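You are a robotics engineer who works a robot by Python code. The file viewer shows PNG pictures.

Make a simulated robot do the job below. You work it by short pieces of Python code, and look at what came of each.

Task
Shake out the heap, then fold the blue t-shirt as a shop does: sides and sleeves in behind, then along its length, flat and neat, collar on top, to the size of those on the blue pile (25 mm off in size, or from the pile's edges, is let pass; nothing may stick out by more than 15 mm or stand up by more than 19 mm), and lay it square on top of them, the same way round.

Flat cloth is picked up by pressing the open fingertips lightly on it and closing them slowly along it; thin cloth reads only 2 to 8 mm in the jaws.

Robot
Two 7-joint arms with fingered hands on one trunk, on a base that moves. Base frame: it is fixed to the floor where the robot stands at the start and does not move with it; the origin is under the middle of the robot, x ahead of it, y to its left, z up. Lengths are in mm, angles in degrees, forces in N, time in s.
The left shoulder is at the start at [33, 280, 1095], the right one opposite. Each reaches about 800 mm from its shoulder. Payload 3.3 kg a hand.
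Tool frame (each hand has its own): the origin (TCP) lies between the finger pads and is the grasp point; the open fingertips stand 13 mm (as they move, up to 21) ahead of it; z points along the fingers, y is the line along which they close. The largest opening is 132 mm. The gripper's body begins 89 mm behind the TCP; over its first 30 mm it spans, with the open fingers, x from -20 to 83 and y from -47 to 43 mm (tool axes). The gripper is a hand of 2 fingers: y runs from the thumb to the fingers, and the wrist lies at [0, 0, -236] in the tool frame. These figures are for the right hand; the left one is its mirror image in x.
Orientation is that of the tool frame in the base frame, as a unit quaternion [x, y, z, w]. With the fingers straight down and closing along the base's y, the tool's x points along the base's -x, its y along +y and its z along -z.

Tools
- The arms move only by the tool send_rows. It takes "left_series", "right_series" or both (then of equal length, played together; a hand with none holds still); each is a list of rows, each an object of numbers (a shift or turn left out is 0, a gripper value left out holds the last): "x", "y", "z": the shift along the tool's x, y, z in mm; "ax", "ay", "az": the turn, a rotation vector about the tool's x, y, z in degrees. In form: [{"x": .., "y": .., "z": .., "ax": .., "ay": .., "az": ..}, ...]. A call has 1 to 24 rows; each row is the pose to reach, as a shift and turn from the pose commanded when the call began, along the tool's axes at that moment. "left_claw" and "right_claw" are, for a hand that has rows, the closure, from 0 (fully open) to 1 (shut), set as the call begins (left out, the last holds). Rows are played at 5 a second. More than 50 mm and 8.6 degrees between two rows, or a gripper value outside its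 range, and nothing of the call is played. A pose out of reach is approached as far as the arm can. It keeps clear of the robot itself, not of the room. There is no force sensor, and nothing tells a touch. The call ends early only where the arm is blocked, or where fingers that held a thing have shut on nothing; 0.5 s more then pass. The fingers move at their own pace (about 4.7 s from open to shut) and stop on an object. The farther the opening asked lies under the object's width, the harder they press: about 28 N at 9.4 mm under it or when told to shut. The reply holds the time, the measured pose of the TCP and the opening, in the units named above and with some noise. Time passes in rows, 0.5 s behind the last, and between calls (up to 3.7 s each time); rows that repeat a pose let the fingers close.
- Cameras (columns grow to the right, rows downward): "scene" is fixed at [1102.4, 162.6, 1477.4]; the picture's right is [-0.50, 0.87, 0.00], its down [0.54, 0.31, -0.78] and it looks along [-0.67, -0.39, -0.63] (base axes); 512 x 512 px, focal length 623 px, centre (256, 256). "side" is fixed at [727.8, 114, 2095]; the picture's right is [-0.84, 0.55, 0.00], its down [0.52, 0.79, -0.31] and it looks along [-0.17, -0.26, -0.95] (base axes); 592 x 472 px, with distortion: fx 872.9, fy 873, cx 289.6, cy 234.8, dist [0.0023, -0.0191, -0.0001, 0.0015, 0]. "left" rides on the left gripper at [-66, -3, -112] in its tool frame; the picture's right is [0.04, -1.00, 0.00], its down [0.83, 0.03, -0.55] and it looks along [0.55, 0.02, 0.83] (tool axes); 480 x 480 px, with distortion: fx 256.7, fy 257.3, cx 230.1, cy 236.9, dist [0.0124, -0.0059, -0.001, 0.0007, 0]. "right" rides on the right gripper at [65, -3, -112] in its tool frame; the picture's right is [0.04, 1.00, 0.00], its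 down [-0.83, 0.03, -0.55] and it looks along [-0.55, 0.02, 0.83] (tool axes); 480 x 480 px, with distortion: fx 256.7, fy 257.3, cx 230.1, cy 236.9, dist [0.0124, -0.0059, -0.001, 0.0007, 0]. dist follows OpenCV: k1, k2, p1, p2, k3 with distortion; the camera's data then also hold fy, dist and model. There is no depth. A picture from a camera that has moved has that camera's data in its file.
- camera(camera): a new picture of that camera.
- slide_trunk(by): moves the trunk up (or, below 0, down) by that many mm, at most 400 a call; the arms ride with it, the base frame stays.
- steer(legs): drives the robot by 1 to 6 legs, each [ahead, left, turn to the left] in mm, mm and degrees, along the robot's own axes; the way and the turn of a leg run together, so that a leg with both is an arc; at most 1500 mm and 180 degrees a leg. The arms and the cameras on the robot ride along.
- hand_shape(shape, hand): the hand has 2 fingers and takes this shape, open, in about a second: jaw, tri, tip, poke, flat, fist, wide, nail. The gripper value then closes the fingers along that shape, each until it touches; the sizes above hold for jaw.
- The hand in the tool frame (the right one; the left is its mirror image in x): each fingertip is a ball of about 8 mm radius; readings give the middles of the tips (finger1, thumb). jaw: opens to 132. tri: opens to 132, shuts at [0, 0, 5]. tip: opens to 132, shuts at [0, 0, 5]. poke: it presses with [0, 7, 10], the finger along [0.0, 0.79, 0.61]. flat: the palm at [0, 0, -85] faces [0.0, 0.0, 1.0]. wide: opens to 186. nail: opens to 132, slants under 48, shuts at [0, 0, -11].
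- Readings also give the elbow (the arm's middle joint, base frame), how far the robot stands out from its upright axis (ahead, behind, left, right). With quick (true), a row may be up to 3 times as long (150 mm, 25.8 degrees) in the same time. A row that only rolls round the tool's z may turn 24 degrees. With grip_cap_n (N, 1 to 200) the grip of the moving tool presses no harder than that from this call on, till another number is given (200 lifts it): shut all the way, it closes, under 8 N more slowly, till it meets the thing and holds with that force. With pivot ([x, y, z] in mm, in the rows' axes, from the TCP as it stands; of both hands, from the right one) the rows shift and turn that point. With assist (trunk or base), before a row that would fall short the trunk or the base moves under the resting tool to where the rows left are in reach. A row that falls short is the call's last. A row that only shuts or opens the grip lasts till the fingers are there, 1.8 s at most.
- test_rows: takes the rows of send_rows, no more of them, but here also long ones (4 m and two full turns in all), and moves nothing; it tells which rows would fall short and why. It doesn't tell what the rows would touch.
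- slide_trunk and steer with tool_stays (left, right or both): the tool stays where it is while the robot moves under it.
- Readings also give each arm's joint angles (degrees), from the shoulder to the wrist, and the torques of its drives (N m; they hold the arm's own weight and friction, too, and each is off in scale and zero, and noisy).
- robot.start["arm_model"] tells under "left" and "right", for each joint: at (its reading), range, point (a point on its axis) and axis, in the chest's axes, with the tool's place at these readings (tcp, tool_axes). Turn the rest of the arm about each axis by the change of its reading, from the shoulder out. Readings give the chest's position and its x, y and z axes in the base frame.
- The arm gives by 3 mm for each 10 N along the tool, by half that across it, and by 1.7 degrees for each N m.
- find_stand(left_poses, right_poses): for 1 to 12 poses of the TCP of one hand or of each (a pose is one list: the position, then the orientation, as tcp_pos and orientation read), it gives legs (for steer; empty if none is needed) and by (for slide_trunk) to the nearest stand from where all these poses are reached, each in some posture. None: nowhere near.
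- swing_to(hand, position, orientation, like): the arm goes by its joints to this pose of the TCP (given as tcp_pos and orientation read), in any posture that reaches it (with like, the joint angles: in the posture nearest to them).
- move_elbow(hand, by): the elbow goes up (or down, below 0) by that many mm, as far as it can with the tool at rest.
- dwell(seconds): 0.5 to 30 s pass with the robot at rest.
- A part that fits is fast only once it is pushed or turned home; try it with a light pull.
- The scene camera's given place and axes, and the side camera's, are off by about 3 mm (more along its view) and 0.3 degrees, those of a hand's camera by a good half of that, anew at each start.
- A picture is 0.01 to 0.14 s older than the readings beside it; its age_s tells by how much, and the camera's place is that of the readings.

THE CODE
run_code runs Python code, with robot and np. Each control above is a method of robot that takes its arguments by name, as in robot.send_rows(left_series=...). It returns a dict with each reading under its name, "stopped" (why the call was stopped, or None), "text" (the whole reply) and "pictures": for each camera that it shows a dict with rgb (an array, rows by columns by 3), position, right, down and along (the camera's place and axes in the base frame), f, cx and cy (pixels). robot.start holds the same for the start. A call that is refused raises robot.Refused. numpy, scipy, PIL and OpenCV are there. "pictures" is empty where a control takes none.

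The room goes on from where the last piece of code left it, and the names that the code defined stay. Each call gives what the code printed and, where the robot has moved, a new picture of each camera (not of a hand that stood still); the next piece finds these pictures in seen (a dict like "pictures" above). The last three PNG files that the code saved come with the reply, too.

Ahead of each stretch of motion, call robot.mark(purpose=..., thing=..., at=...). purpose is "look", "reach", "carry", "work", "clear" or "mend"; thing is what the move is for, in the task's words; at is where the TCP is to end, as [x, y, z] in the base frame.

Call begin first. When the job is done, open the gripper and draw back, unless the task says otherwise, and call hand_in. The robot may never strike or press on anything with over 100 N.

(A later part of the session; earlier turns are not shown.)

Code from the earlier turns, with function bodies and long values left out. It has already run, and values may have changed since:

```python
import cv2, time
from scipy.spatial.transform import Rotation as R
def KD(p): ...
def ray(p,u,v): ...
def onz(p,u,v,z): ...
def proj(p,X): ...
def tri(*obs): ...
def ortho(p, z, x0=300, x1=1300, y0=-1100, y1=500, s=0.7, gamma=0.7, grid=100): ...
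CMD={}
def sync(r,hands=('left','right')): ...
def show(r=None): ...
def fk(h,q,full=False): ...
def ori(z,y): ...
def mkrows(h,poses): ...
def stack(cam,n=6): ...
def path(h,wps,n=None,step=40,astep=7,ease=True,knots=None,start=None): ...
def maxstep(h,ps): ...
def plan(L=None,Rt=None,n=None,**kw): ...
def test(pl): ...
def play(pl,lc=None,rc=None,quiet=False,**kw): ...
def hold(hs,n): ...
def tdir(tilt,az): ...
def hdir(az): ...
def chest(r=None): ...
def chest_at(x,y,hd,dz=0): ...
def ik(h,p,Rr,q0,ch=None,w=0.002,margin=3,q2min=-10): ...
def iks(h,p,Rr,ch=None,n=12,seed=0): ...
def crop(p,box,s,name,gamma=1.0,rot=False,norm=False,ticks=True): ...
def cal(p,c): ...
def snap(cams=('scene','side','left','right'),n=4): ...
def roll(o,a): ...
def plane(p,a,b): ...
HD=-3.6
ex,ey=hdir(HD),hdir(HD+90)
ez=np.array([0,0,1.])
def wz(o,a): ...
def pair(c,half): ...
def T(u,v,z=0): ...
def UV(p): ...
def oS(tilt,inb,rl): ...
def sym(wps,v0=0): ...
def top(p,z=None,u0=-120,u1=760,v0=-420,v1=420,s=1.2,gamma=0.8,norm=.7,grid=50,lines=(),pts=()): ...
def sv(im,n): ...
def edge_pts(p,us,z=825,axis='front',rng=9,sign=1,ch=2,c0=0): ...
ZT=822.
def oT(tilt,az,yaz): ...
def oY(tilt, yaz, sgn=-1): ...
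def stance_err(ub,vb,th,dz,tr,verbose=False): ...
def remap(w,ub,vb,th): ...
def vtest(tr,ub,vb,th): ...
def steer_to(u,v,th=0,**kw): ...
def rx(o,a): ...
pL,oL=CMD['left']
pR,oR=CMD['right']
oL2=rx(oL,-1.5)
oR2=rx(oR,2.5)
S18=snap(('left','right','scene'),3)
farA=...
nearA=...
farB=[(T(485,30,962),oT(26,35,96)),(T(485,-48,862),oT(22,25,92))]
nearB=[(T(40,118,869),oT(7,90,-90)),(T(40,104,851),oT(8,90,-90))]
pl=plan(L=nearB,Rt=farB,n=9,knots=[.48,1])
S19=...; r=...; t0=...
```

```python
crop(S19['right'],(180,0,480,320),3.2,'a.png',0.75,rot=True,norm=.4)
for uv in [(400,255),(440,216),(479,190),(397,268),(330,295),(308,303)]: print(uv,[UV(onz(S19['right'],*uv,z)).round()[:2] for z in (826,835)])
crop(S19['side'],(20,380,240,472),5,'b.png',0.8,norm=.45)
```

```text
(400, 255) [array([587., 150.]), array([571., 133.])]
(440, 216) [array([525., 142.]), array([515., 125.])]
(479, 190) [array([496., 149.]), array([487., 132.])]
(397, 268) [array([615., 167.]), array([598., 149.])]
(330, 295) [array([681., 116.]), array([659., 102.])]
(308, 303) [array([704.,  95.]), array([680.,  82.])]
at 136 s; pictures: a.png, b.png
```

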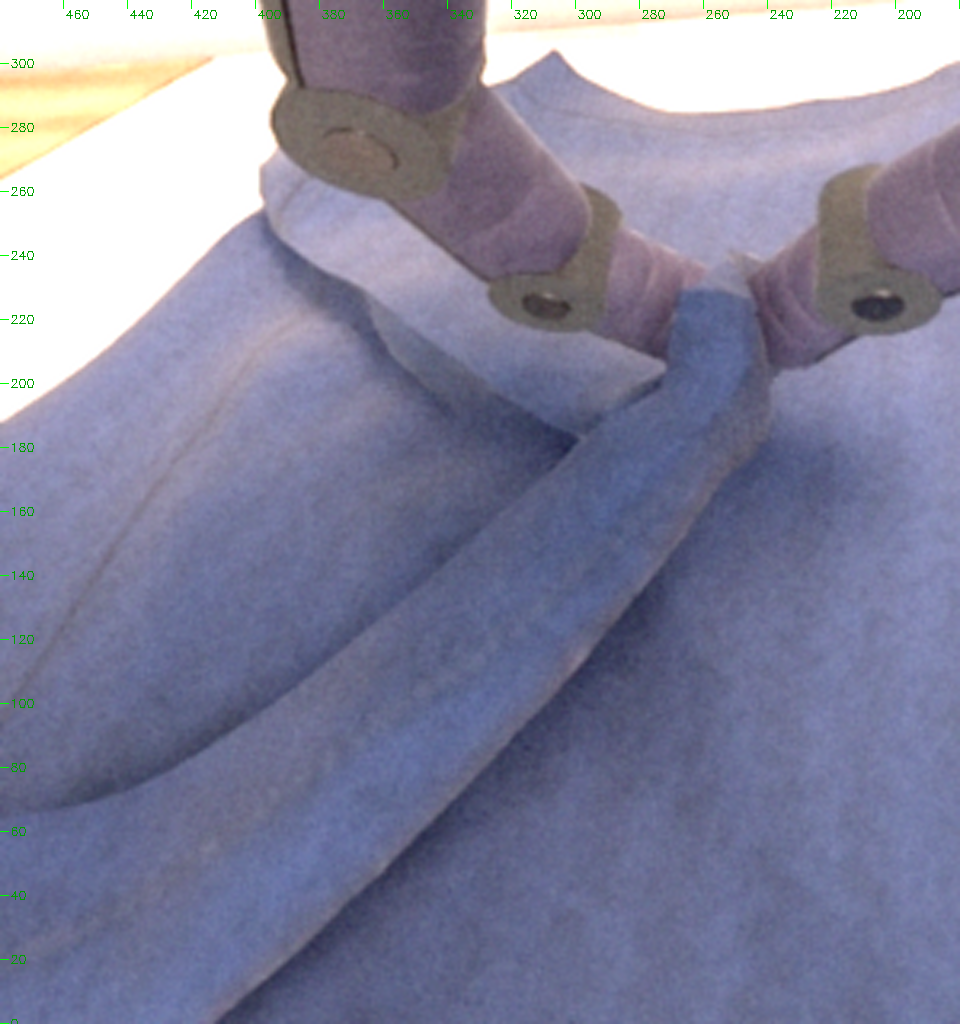

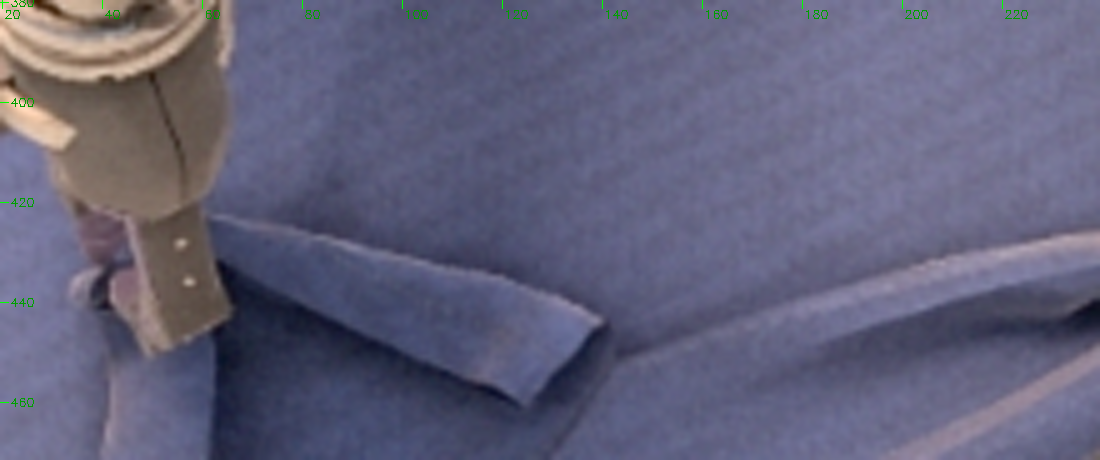

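```python
t0=time.time()
oF=ori(tdir(42,HD+68),hdir(HD+90)+ez*.8)
pl=plan(Rt=[(T(489,-66,858),oF)],L=[(T(38,101,849),oT(2,90,-90))],n=5,ease=False)
r=test(pl)
if 'every row' in r['text']:
    r=play(pl)
    robot.mark(purpose='clear',thing="t-shirt's left sleeve and side",at=T(480,-85,900).round().tolist())
    pl=plan(Rt=[(T(489,-67,859),oF),(T(486,-80,872),oF)],L=[(T(38,101,849),oT(2,90,-90)),(T(38,98,849),oT(0,90,-90))],n=6,knots=[.55,1],ease=False)
    r=play(pl,lc=0.78,rc=0.8);print(r['left_fingertips'],r['right_fingertips'],time.time()-t0)
    S20=snap(n=3)
    crop(S20['left'],(100,60,340,400),3,'a.png',0.8,rot=True,norm=.55)
    sv(top(S20['side'],z=ZT+5,u0=-60,u1=560,v0=-150,v1=230,s=1.7,norm=.5,lines=(133,)),'b.png')
```

```text
TEST 5 rows: every row is in reach
left fingertips at the last pose, as now bent (base frame): [[506.0, -30.0, 847.0], [507.0, -13.0, 847.0]]
right fingertips at the last pose, as now bent (base frame): [[949.0, -190.0, 868.0], [948.0, -203.0, 859.0]]
t 137.2 stopped None base [310.1, -233.5, 36.9] chest [320.6, -227.1, 1098.8] [0.7956, 0.6024, -0.0643]
  left [507.2, -12.5, 849.8] z [-0.    0.04 -1.  ] y [-0.06 -1.   -0.04] w 11.0 q [123.0, -2.3, -107.2, 113.8, -63.5, 19.3, 75.2] elb [391.0, 132.0, 1234.0]
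  right [947.1, -206.8, 858.8] z [ 0.29  0.6  -0.74] y [0.04 0.77 0.64] w 6.1 q [107.7, 68.2, -111.7, 102.8, -38.9, -2.4, 79.9] elb [763.0, -568.0, 1121.0]
  err left [-0.1 -0.9  0.8] 0.2
  err right [ 0.2 -0.2  0.8] 0.3
t 139.8 stopped None base [310.1, -233.5, 36.9] chest [320.3, -227.1, 1098.8] [0.7956, 0.6024, -0.0641]
  left [507.0, -15.3, 849.4] z [ 0. -0. -1.] y [-0.06 -1.    0.  ] w 28.7 q [122.2, -0.7, -107.0, 114.1, -62.5, 19.2, 74.5] elb [388.0, 140.0, 1231.0]
  right [942.2, -221.3, 873.1] z [ 0.29  0.6  -0.74] y [0.04 0.77 0.64] w 26.7 q [110.2, 71.4, -110.7, 105.3, -42.2, -1.4, 79.7] elb [755.0, -583.0, 1123.0]
  err left [-0.1 -0.7  0.4] 0.0
  err right [-0.8 -0.9  1.1] 0.2
[[-0.2, 21.6, 5.4], [0.0, -22.6, 5.4]] [[0.1, 21.0, 4.2], [-0.2, -21.6, 4.2]] 129.2695631980896
at 140 s; pictures: scene, right, left, side, a.png, b.png
```

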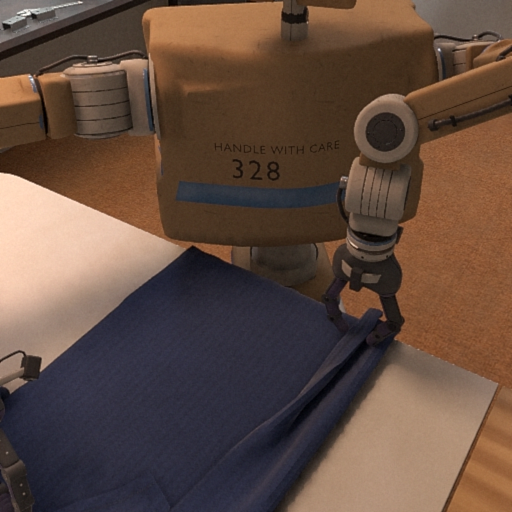

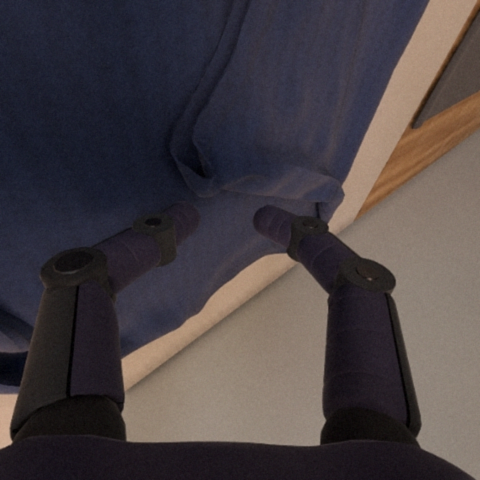

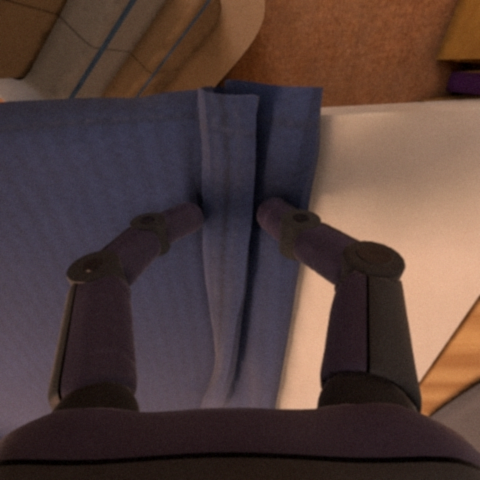

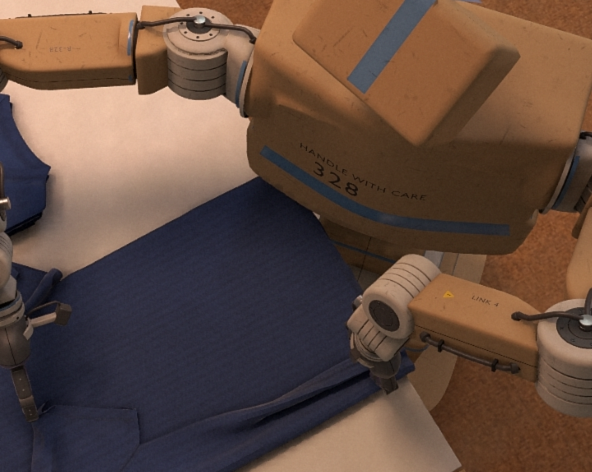

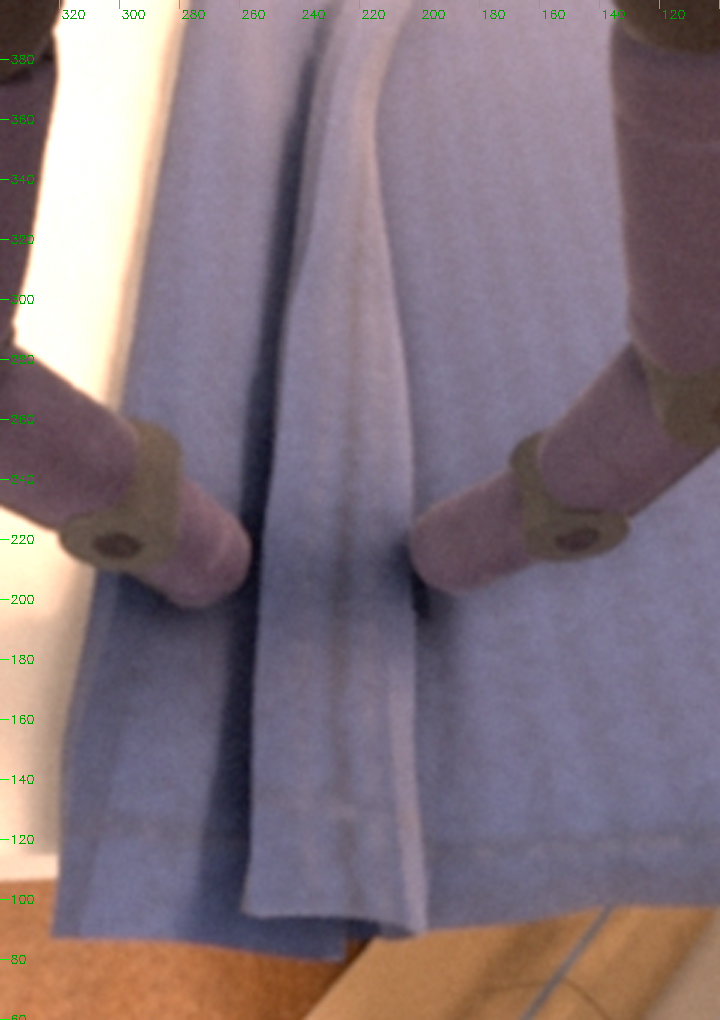

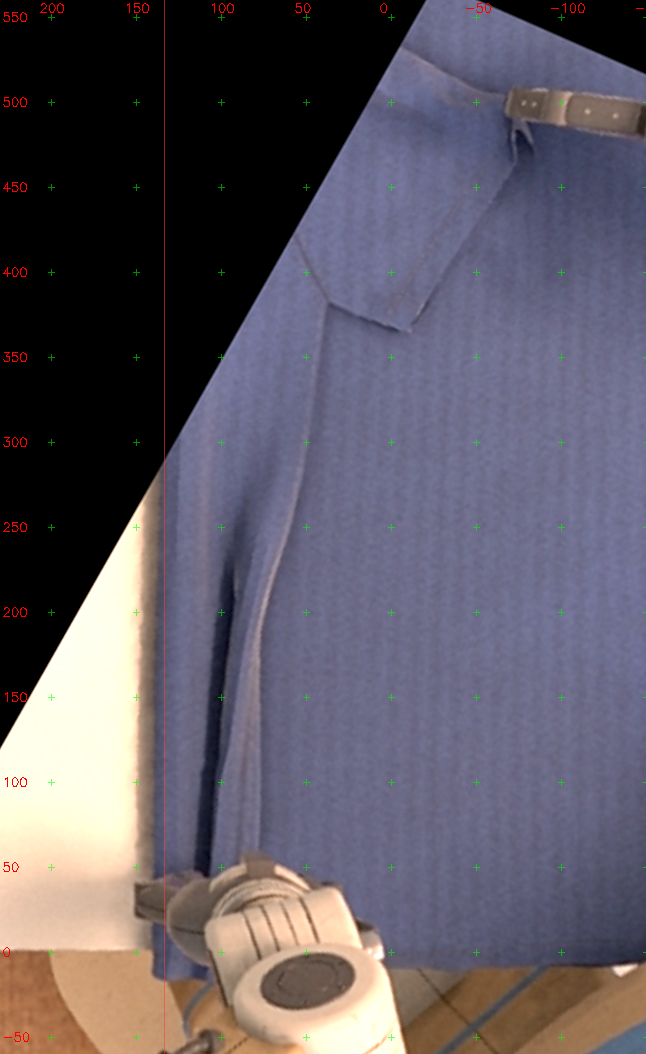

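```python
t0=time.time()
pl=plan(L=[(T(36,70,849),oT(7,-90,-90)),(T(36,32,854),oT(16,-90,-90)),(T(45,45,905),oT(14,-90,-90)),(T(90,130,985),oT(3,-60,-80))],
        Rt=[(T(478,-88,900),oT(35,60,90)),(T(460,-70,940),oT(25,45,90)),(T(440,-20,985),oT(12,25,92)),(T(425,20,1010),oT(8,20,95))],n=13,knots=[.2,.46,.68,1])
r=test(pl)
if 'every row' in r['text']:
    robot.mark(purpose='work',thing="smooth the folded left side",at=T(36,32,854).round().tolist())
    r=play(pl,lc=0.72,rc=0.66);print(time.time()-t0)
    S21=snap(n=3)
    sv(top(S21['right'],z=ZT+6,u0=330,u1=720,v0=-250,v1=230,s=2,norm=.5,lines=(128,-142)),'a.png')
    sv(top(S21['side'],z=ZT+5,u0=-60,u1=560,v0=-300,v1=230,s=1.6,norm=.5,lines=(133,-137)),'b.png')
    sv(top(S21['scene'],z=ZT+5,u0=-60,u1=420,v0=-100,v1=280,s=2,norm=.55,lines=(133,)),'c.png')
```

```text
TEST 13 rows: every row is in reach
left fingertips at the last pose, as now bent (base frame): [[564.0, -9.0, 982.0], [559.0, 36.0, 979.0]]
right fingertips at the last pose, as now bent (base frame): [[888.0, -96.0, 1007.0], [889.0, -139.0, 1005.0]]
t 144.0 stopped None base [310.1, -233.5, 36.9] chest [320.1, -225.3, 1099.7] [0.7957, 0.6023, -0.0646]
  left [561.3, 13.7, 985.7] z [ 0.02 -0.04 -1.  ] y [ 0.11 -0.99  0.05] w 37.1 q [137.6, 0.2, -105.8, 91.3, -69.2, 44.0, 63.4] elb [349.0, 116.0, 1297.0]
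  right [888.0, -117.4, 1010.9] z [ 0.14  0.05 -0.99] y [-0.02  1.    0.04] w 44.4 q [133.3, 2.3, -143.4, 50.8, -73.7, 54.3, 75.8] elb [688.0, -291.0, 1269.0]
  err left [ 0.3 -0.4  0.7] 0.1
  err right [-0.4 -0.7  0.9] 0.5
62.6716411113739
at 144 s; pictures: scene, right, left, side, a.png, b.png, c.png
```

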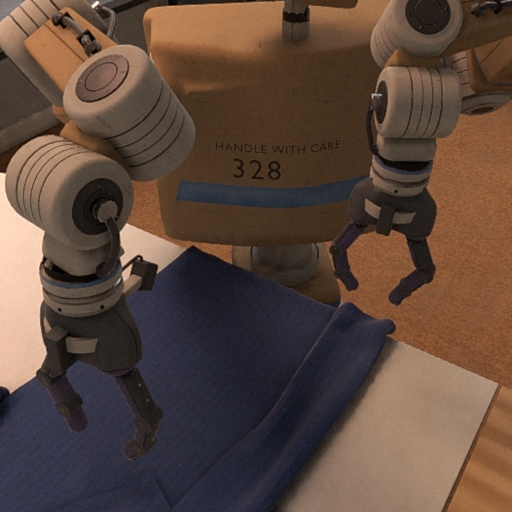

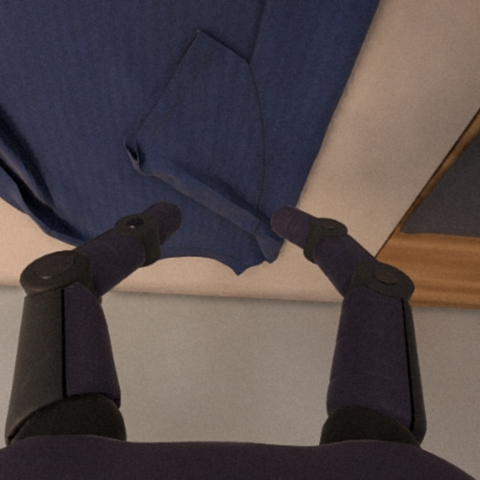

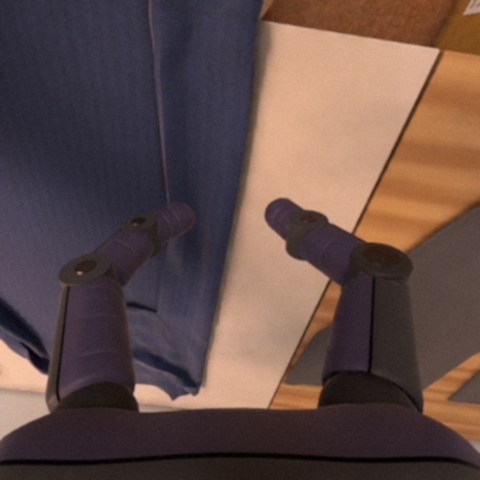

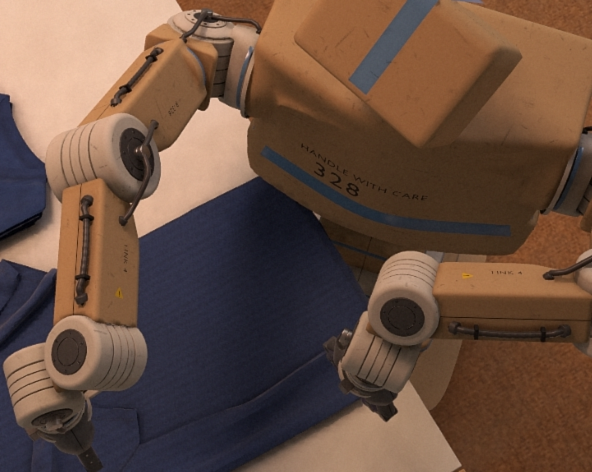

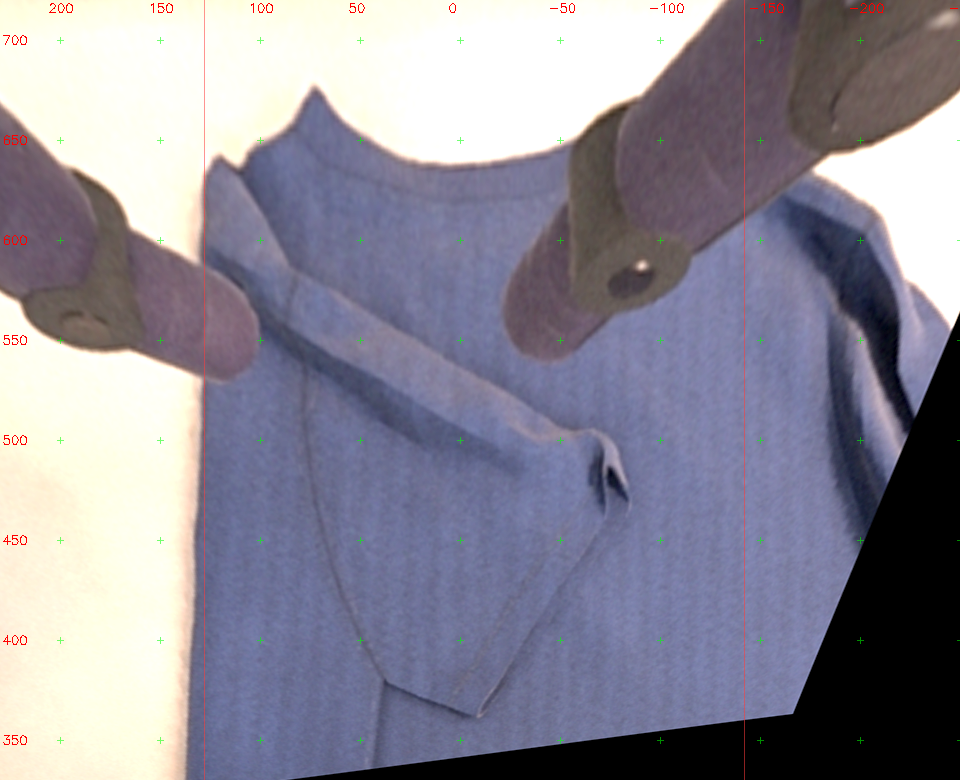

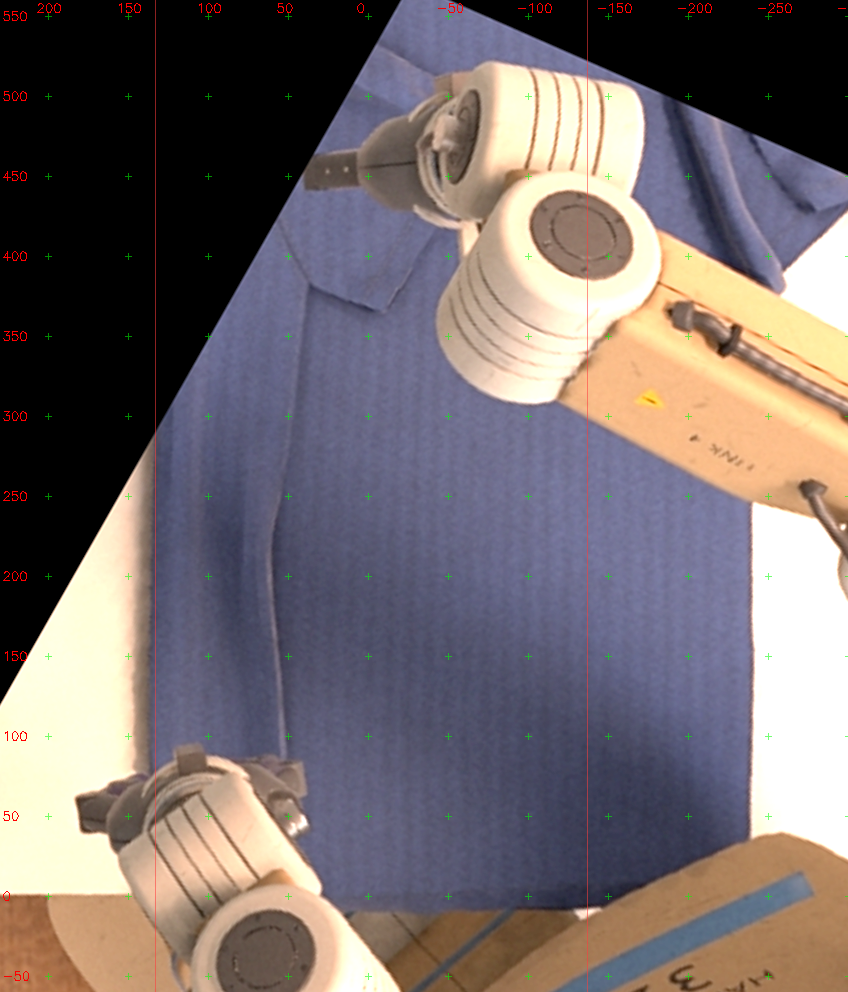

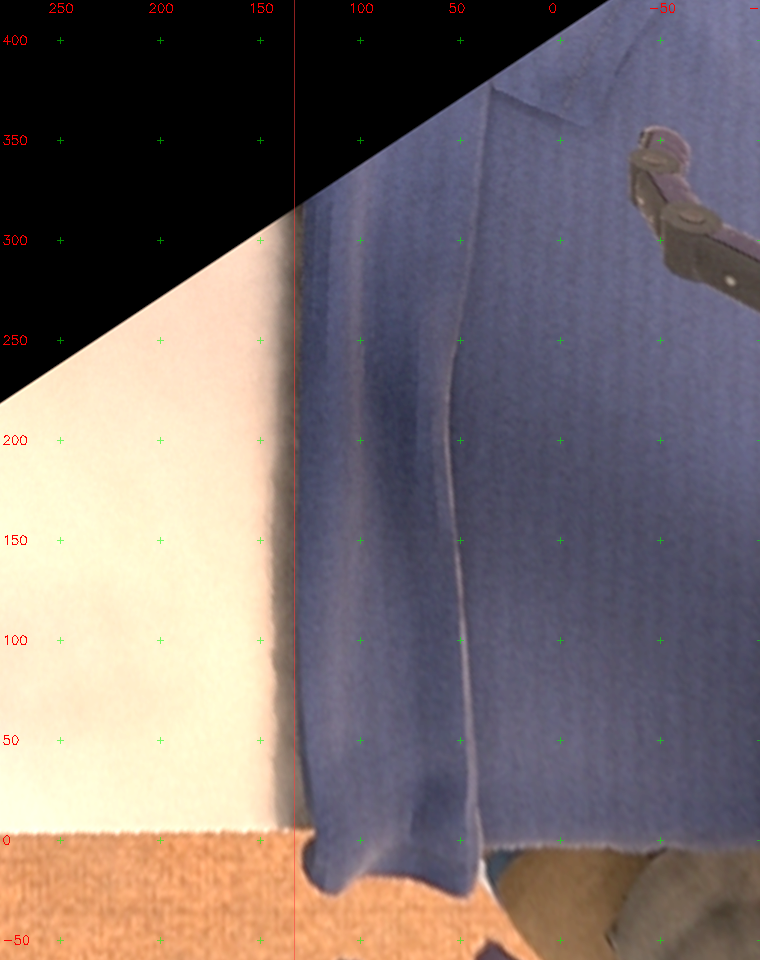

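```python
t0=time.time()
robot.mark(purpose='reach',thing="t-shirt's right sleeve and side",at=T(415,-270,915).round().tolist())
r=steer_to(-150,115,-41);show()
oNR=oT(0,0,90)
oFL=oY(36,-138,sgn=1)
print(oFL.as_matrix().round(2))
pl=plan(Rt=[(T(70,-290,975),oT(5,-20,60)),(T(45,-215,905),oNR)],L=[(T(300,-170,975),oT(20,-42,-145)),(T(405,-255,915),oFL)])
r=test(pl)
if 'every row' in r['text']:
    r=play(pl,lc=0.66,rc=0.66);print(time.time()-t0)
```

```text
leg [ -6.8 270.  -81.5]
base uv [-153.  115.] -40.5
t 147.8 stopped None base [317.1, 14.6, -44.1] chest [326.7, -0.2, 1099.7] [0.7154, -0.6958, -0.0646]
  left [599.3, -202.6, 985.7] z [-0.04 -0.03 -1.  ] y [-0.97 -0.26  0.05] w 37.1 q [137.6, 0.2, -105.8, 91.3, -69.2, 44.0, 63.4] elb [669.0, 22.0, 1297.0]
  right [518.8, -545.2, 1010.9] z [ 0.06 -0.13 -0.99] y [0.98 0.18 0.04] w 44.4 q [133.4, 2.4, -143.2, 50.9, -73.7, 54.2, 75.8] elb [317.0, -374.0, 1269.0]
[[ 0.5  -0.78  0.37]
 [-0.63 -0.62 -0.46]
 [ 0.59  0.   -0.81]]
TEST 13 rows: every row is in reach
left fingertips at the last pose, as now bent (base frame): [[833.0, -408.0, 911.0], [874.0, -375.0, 911.0]]
right fingertips at the last pose, as now bent (base frame): [[497.0, -297.0, 900.0], [493.0, -358.0, 900.0]]
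t 151.5 stopped None base [317.0, 14.5, -44.1] chest [327.2, -0.3, 1099.9] [0.7158, -0.6953, -0.0649]
  left [852.2, -390.0, 914.8] z [ 0.36 -0.46 -0.81] y [-0.78 -0.62  0.  ] w 44.7 q [111.2, -7.9, -123.8, 42.1, -51.6, 11.4, 53.1] elb [688.0, -47.0, 1172.0]
  right [495.4, -328.2, 904.6] z [ 0. -0. -1.] y [ 0.06  1.   -0.  ] w 44.4 q [133.2, 8.7, -118.0, 106.2, -58.7, 31.6, 56.2] elb [296.0, -387.0, 1276.0]
  err left [ 1.  -0.1 -0.2] 0.1
  err right [ 1.  -0.8 -0.4] 0.2
7.201566696166992
at 152 s; pictures: scene, right, left, side
```

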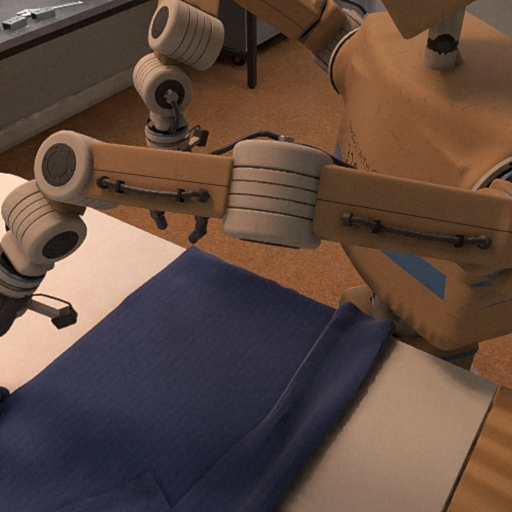

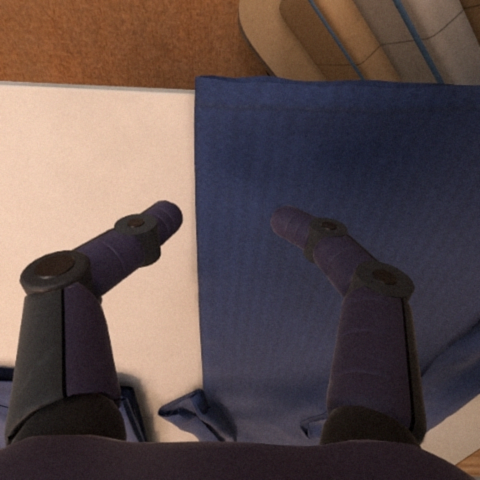

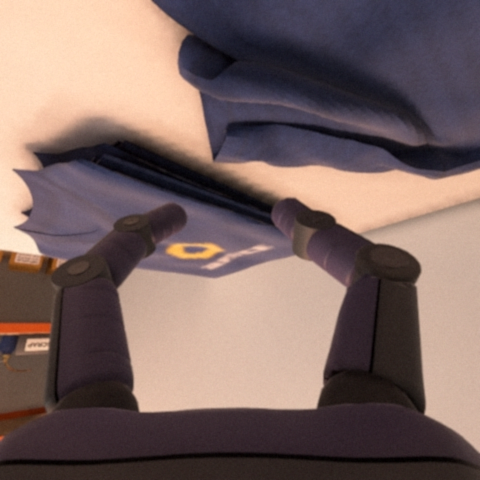

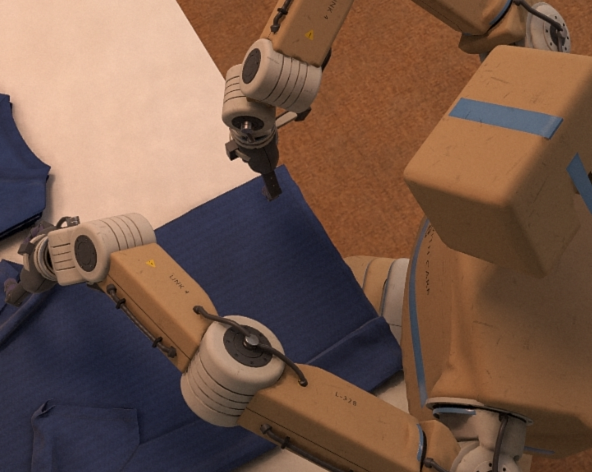

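```python
S22=snap(n=4);lf,rt,sd=S22['left'],S22['right'],S22['side']
crop(lf,(160,10,480,200),3.4,'a.png',0.75,rot=True,norm=.55)
crop(rt,(140,370,260,450),8,'b.png',0.75,rot=True,norm=.5)
sv(top(lf,z=ZT+8,u0=340,u1=660,v0=-380,v1=-130,s=3,norm=.6),'c.png')
for nm,X in [('outer corner',tri((lf,214,161),(rt,159,413))),('T',tri((lf,232,124),(rt,188,412))),('ridge end',tri((lf,183,45),(rt,200,391),(sd,57,270)))]:
    print(nm,X,UV(X[0]).round())
for uv in [(196,78),(195,120),(197,200),(200,300),(203,380)]: print(uv,UV(onz(rt,*uv,ZT+2)).round())
```

```text
outer corner (array([ 879.5, -446.8,  831.6]), [0.8, 0.8]) [ 437. -310.  832.]
T (array([ 862.4, -399.1,  838.4]), [0.1, 0.1]) [ 417. -263.  838.]
ridge end (array([ 819.2, -381.5,  829.7]), [3.0, 3.5, 5.6]) [ 373. -249.  830.]
(196, 78) [ -12. -239.  824.]
(195, 120) [  13. -240.  824.]
(197, 200) [  73. -241.  824.]
(200, 300) [ 190. -241.  824.]
(203, 380) [ 352. -241.  824.]
at 152 s; pictures: a.png, b.png, c.png
```

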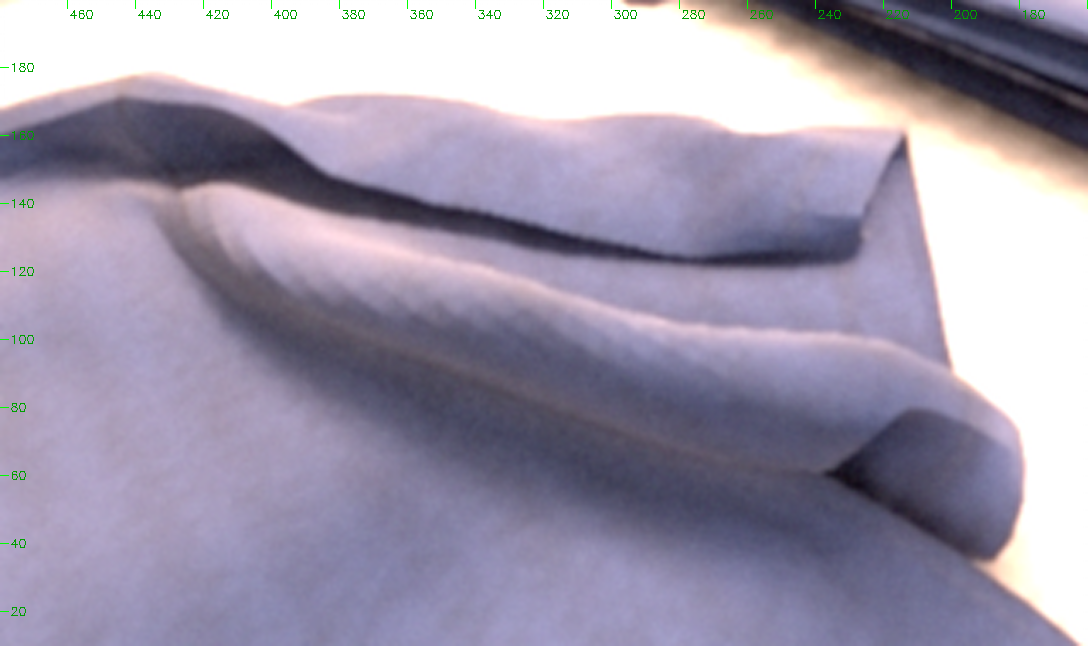

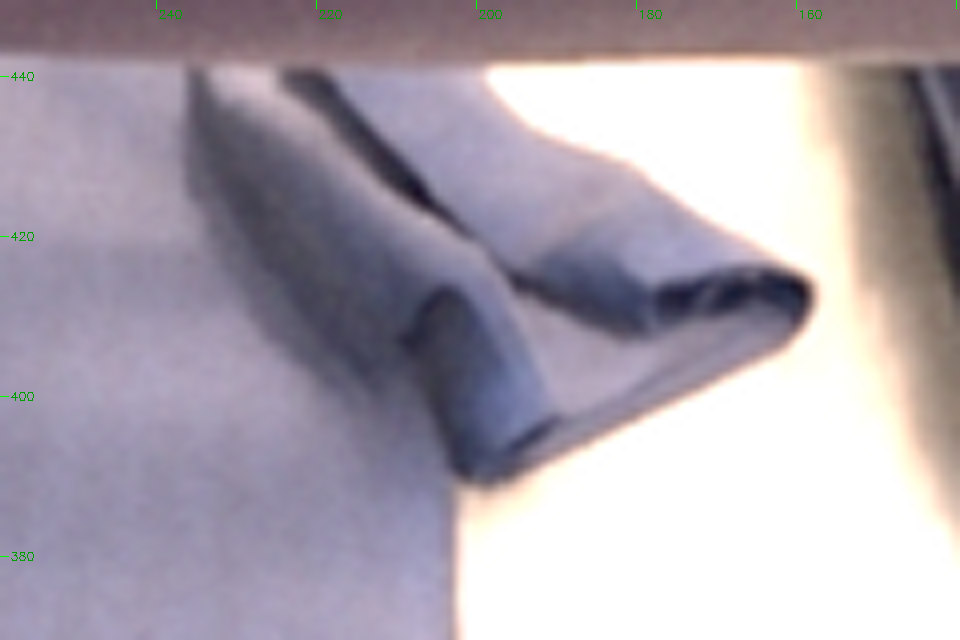

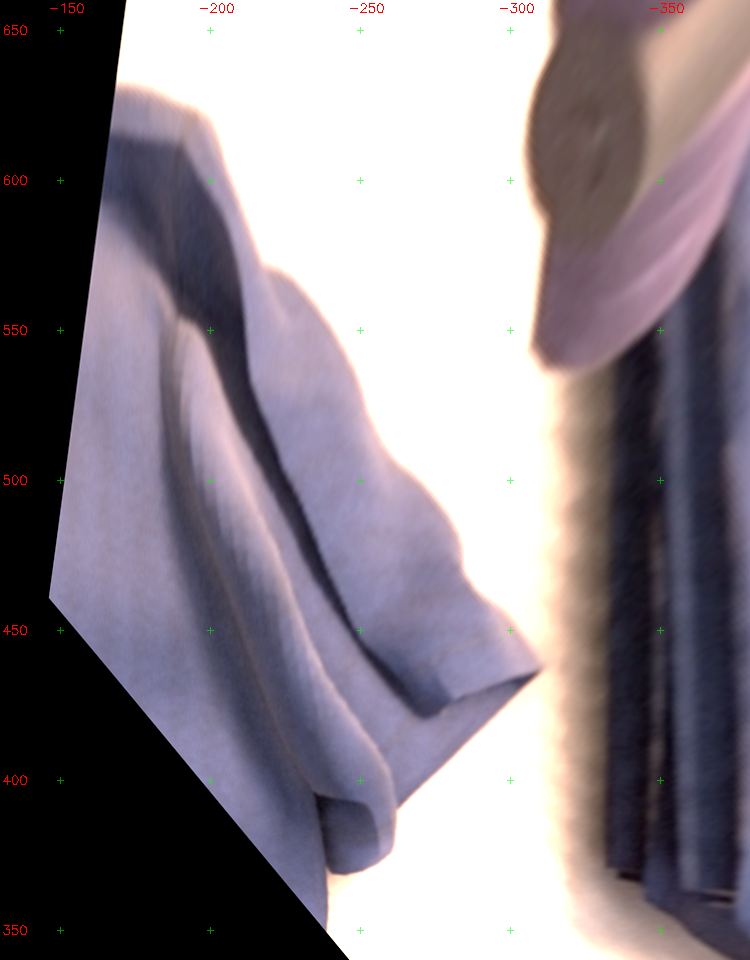

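```python
oFL=oY(40,-160,sgn=1);cL=T(433,-275,835.5)-oFL.apply([0,0,5])
oNR=rx(oT(0,0,90),-2)
print(UV(cL).round(1),[UV(cL+oFL.apply([0,s*30,5])).round(1) for s in (1,-1)],[UV(T(45,-235,833.5)+oNR.apply([0,s*30,5])).round(1) for s in (1,-1)],UV(cL+oFL.apply([-66,-3,-112])).round())
pl=plan(L=[(cL+ez*35,oFL),(cL,oFL)],Rt=[(T(45,-233,865),oNR),(T(45,-235,833.5),oNR)],step=16)
r=test(pl)
if 'every row' in r['text']:
    t0=time.time();r=play(pl);print(r['left_fingertips'],r['right_fingertips'],time.time()-t0)
    S23=snap(('left','right','side'),3)
    crop(S23['left'],(100,60,400,280),3.4,'a.png',0.7,rot=True,norm=.5)
    crop(S23['side'],(0,220,100,340),7,'b.png',0.8,norm=.5)
```

```text
[ 431.9 -272.   839.3] [array([ 404.8, -285.3,  835.5]), array([ 461.2, -264.7,  835.5])] [array([  45. , -204.8,  829.6]), array([  45. , -264.8,  827.5])] [ 393. -156.  883.]
TEST 8 rows: every row is in reach
left fingertips at the last pose, as now bent (base frame): [[849.0, -420.0, 835.0], [908.0, -403.0, 835.0]]
right fingertips at the last pose, as now bent (base frame): [[496.0, -317.0, 830.0], [492.0, -378.0, 828.0]]
t 154.2 stopped None base [317.0, 14.5, -44.1] chest [327.4, 0.0, 1099.6] [0.7157, -0.6953, -0.0649]
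  left [877.3, -408.1, 838.4] z [ 0.18 -0.62 -0.77] y [-0.96 -0.28  0.  ] w 44.7 q [98.4, -1.8, -128.8, 34.7, -27.8, 18.8, 31.3] elb [720.0, -34.0, 1107.0]
  right [494.5, -348.0, 835.3] z [ 0.    0.03 -1.  ] y [0.06 1.   0.03] w 45.8 q [124.0, 9.8, -124.4, 104.8, -53.8, 22.9, 52.6] elb [310.0, -411.0, 1234.0]
  err left [ 0.3  0.5 -0.9] 0.1
  err right [ 1.3 -0.6  1.8] 0.4
[[-0.1, 30.6, 5.1], [-0.1, -30.4, 4.9]] [[-0.1, 30.1, 4.6], [0.0, -31.0, 3.6]] 39.307892084121704
at 154 s; pictures: scene, right, left, side, a.png, b.png
```

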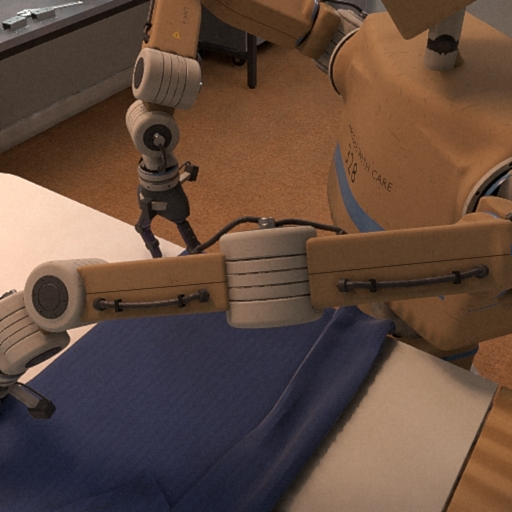

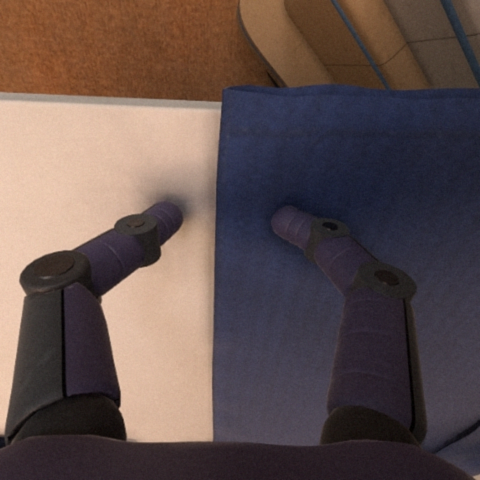

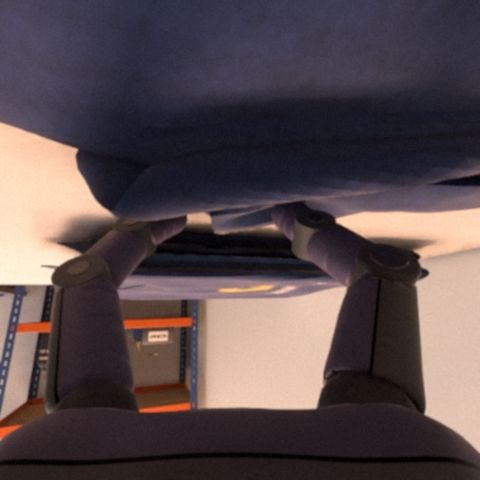

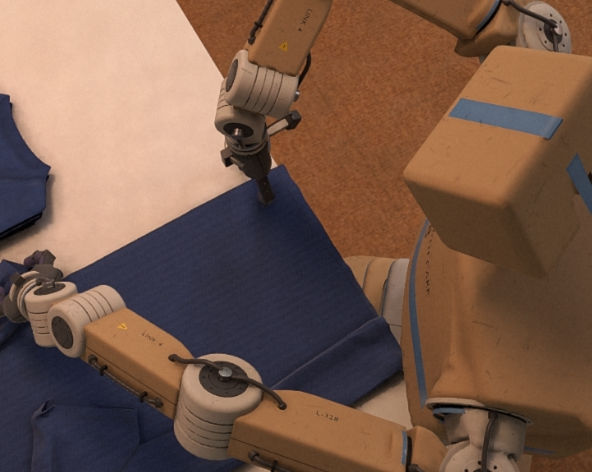

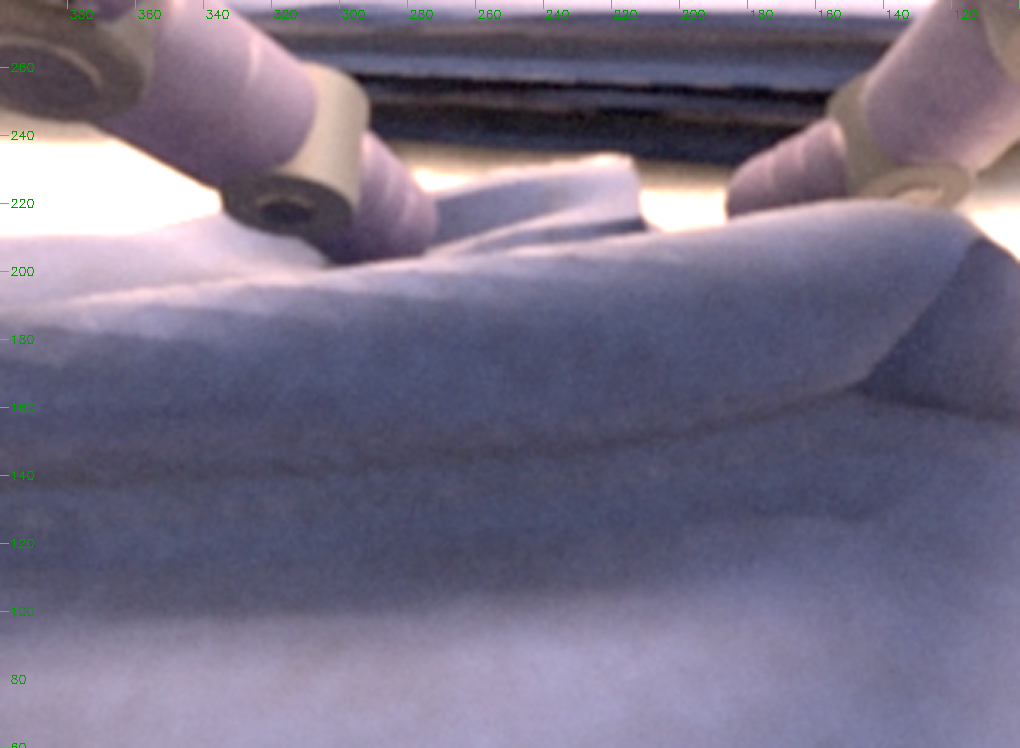

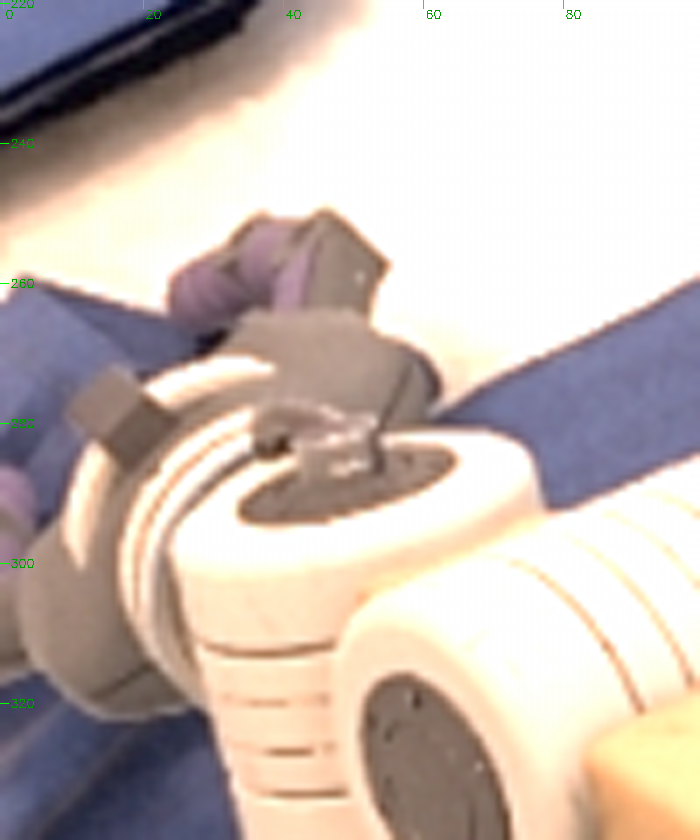

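```python
pL,oL=CMD['left'];pR,oR=CMD['right']
fr=[.15,.3,.45,.6,.75,.9,1,1,1]
pl={'left':[(pL+oL.apply([0,-19*f,0])+ez*1.0*f,oL) for f in fr],'right':[(pR+ey*17*f+ez*.8*f,oR) for f in fr]}
t0=time.time();r=play(pl,lc=1,rc=1);print(r['left_fingertips'],r['right_fingertips'],time.time()-t0)
S24=snap(('left','right','side'),3)
crop(S24['left'],(100,100,400,300),3.4,'a.png',0.7,rot=True,norm=.5)
crop(S24['right'],(120,70,340,300),4,'b.png',0.75,rot=True,norm=.45)
```

```text
t 156.5 stopped None base [317.0, 14.5, -44.1] chest [327.4, 0.4, 1099.6] [0.7158, -0.6953, -0.0647]
  left [896.0, -402.9, 840.4] z [ 0.18 -0.62 -0.77] y [-0.96 -0.28  0.  ] w 0.0 q [96.8, -2.7, -130.9, 27.7, -26.7, 24.2, 30.1] elb [717.0, -37.0, 1098.0]
  right [495.8, -330.5, 835.7] z [ 0.    0.03 -1.  ] y [0.06 1.   0.03] w 0.9 q [123.8, 8.6, -122.5, 106.2, -54.0, 22.4, 55.5] elb [315.0, -406.0, 1233.0]
  err left [0.8 0.3 0.1] 0.1
  err right [ 1.6 -0.1  1.4] 0.1
[[0.1, 10.5, 6.7], [0.2, -6.0, 5.9]] [[0.0, 9.0, 5.1], [-0.2, -8.4, 4.6]] 72.68241715431213
at 157 s; pictures: scene, right, left, side, a.png, b.png
```

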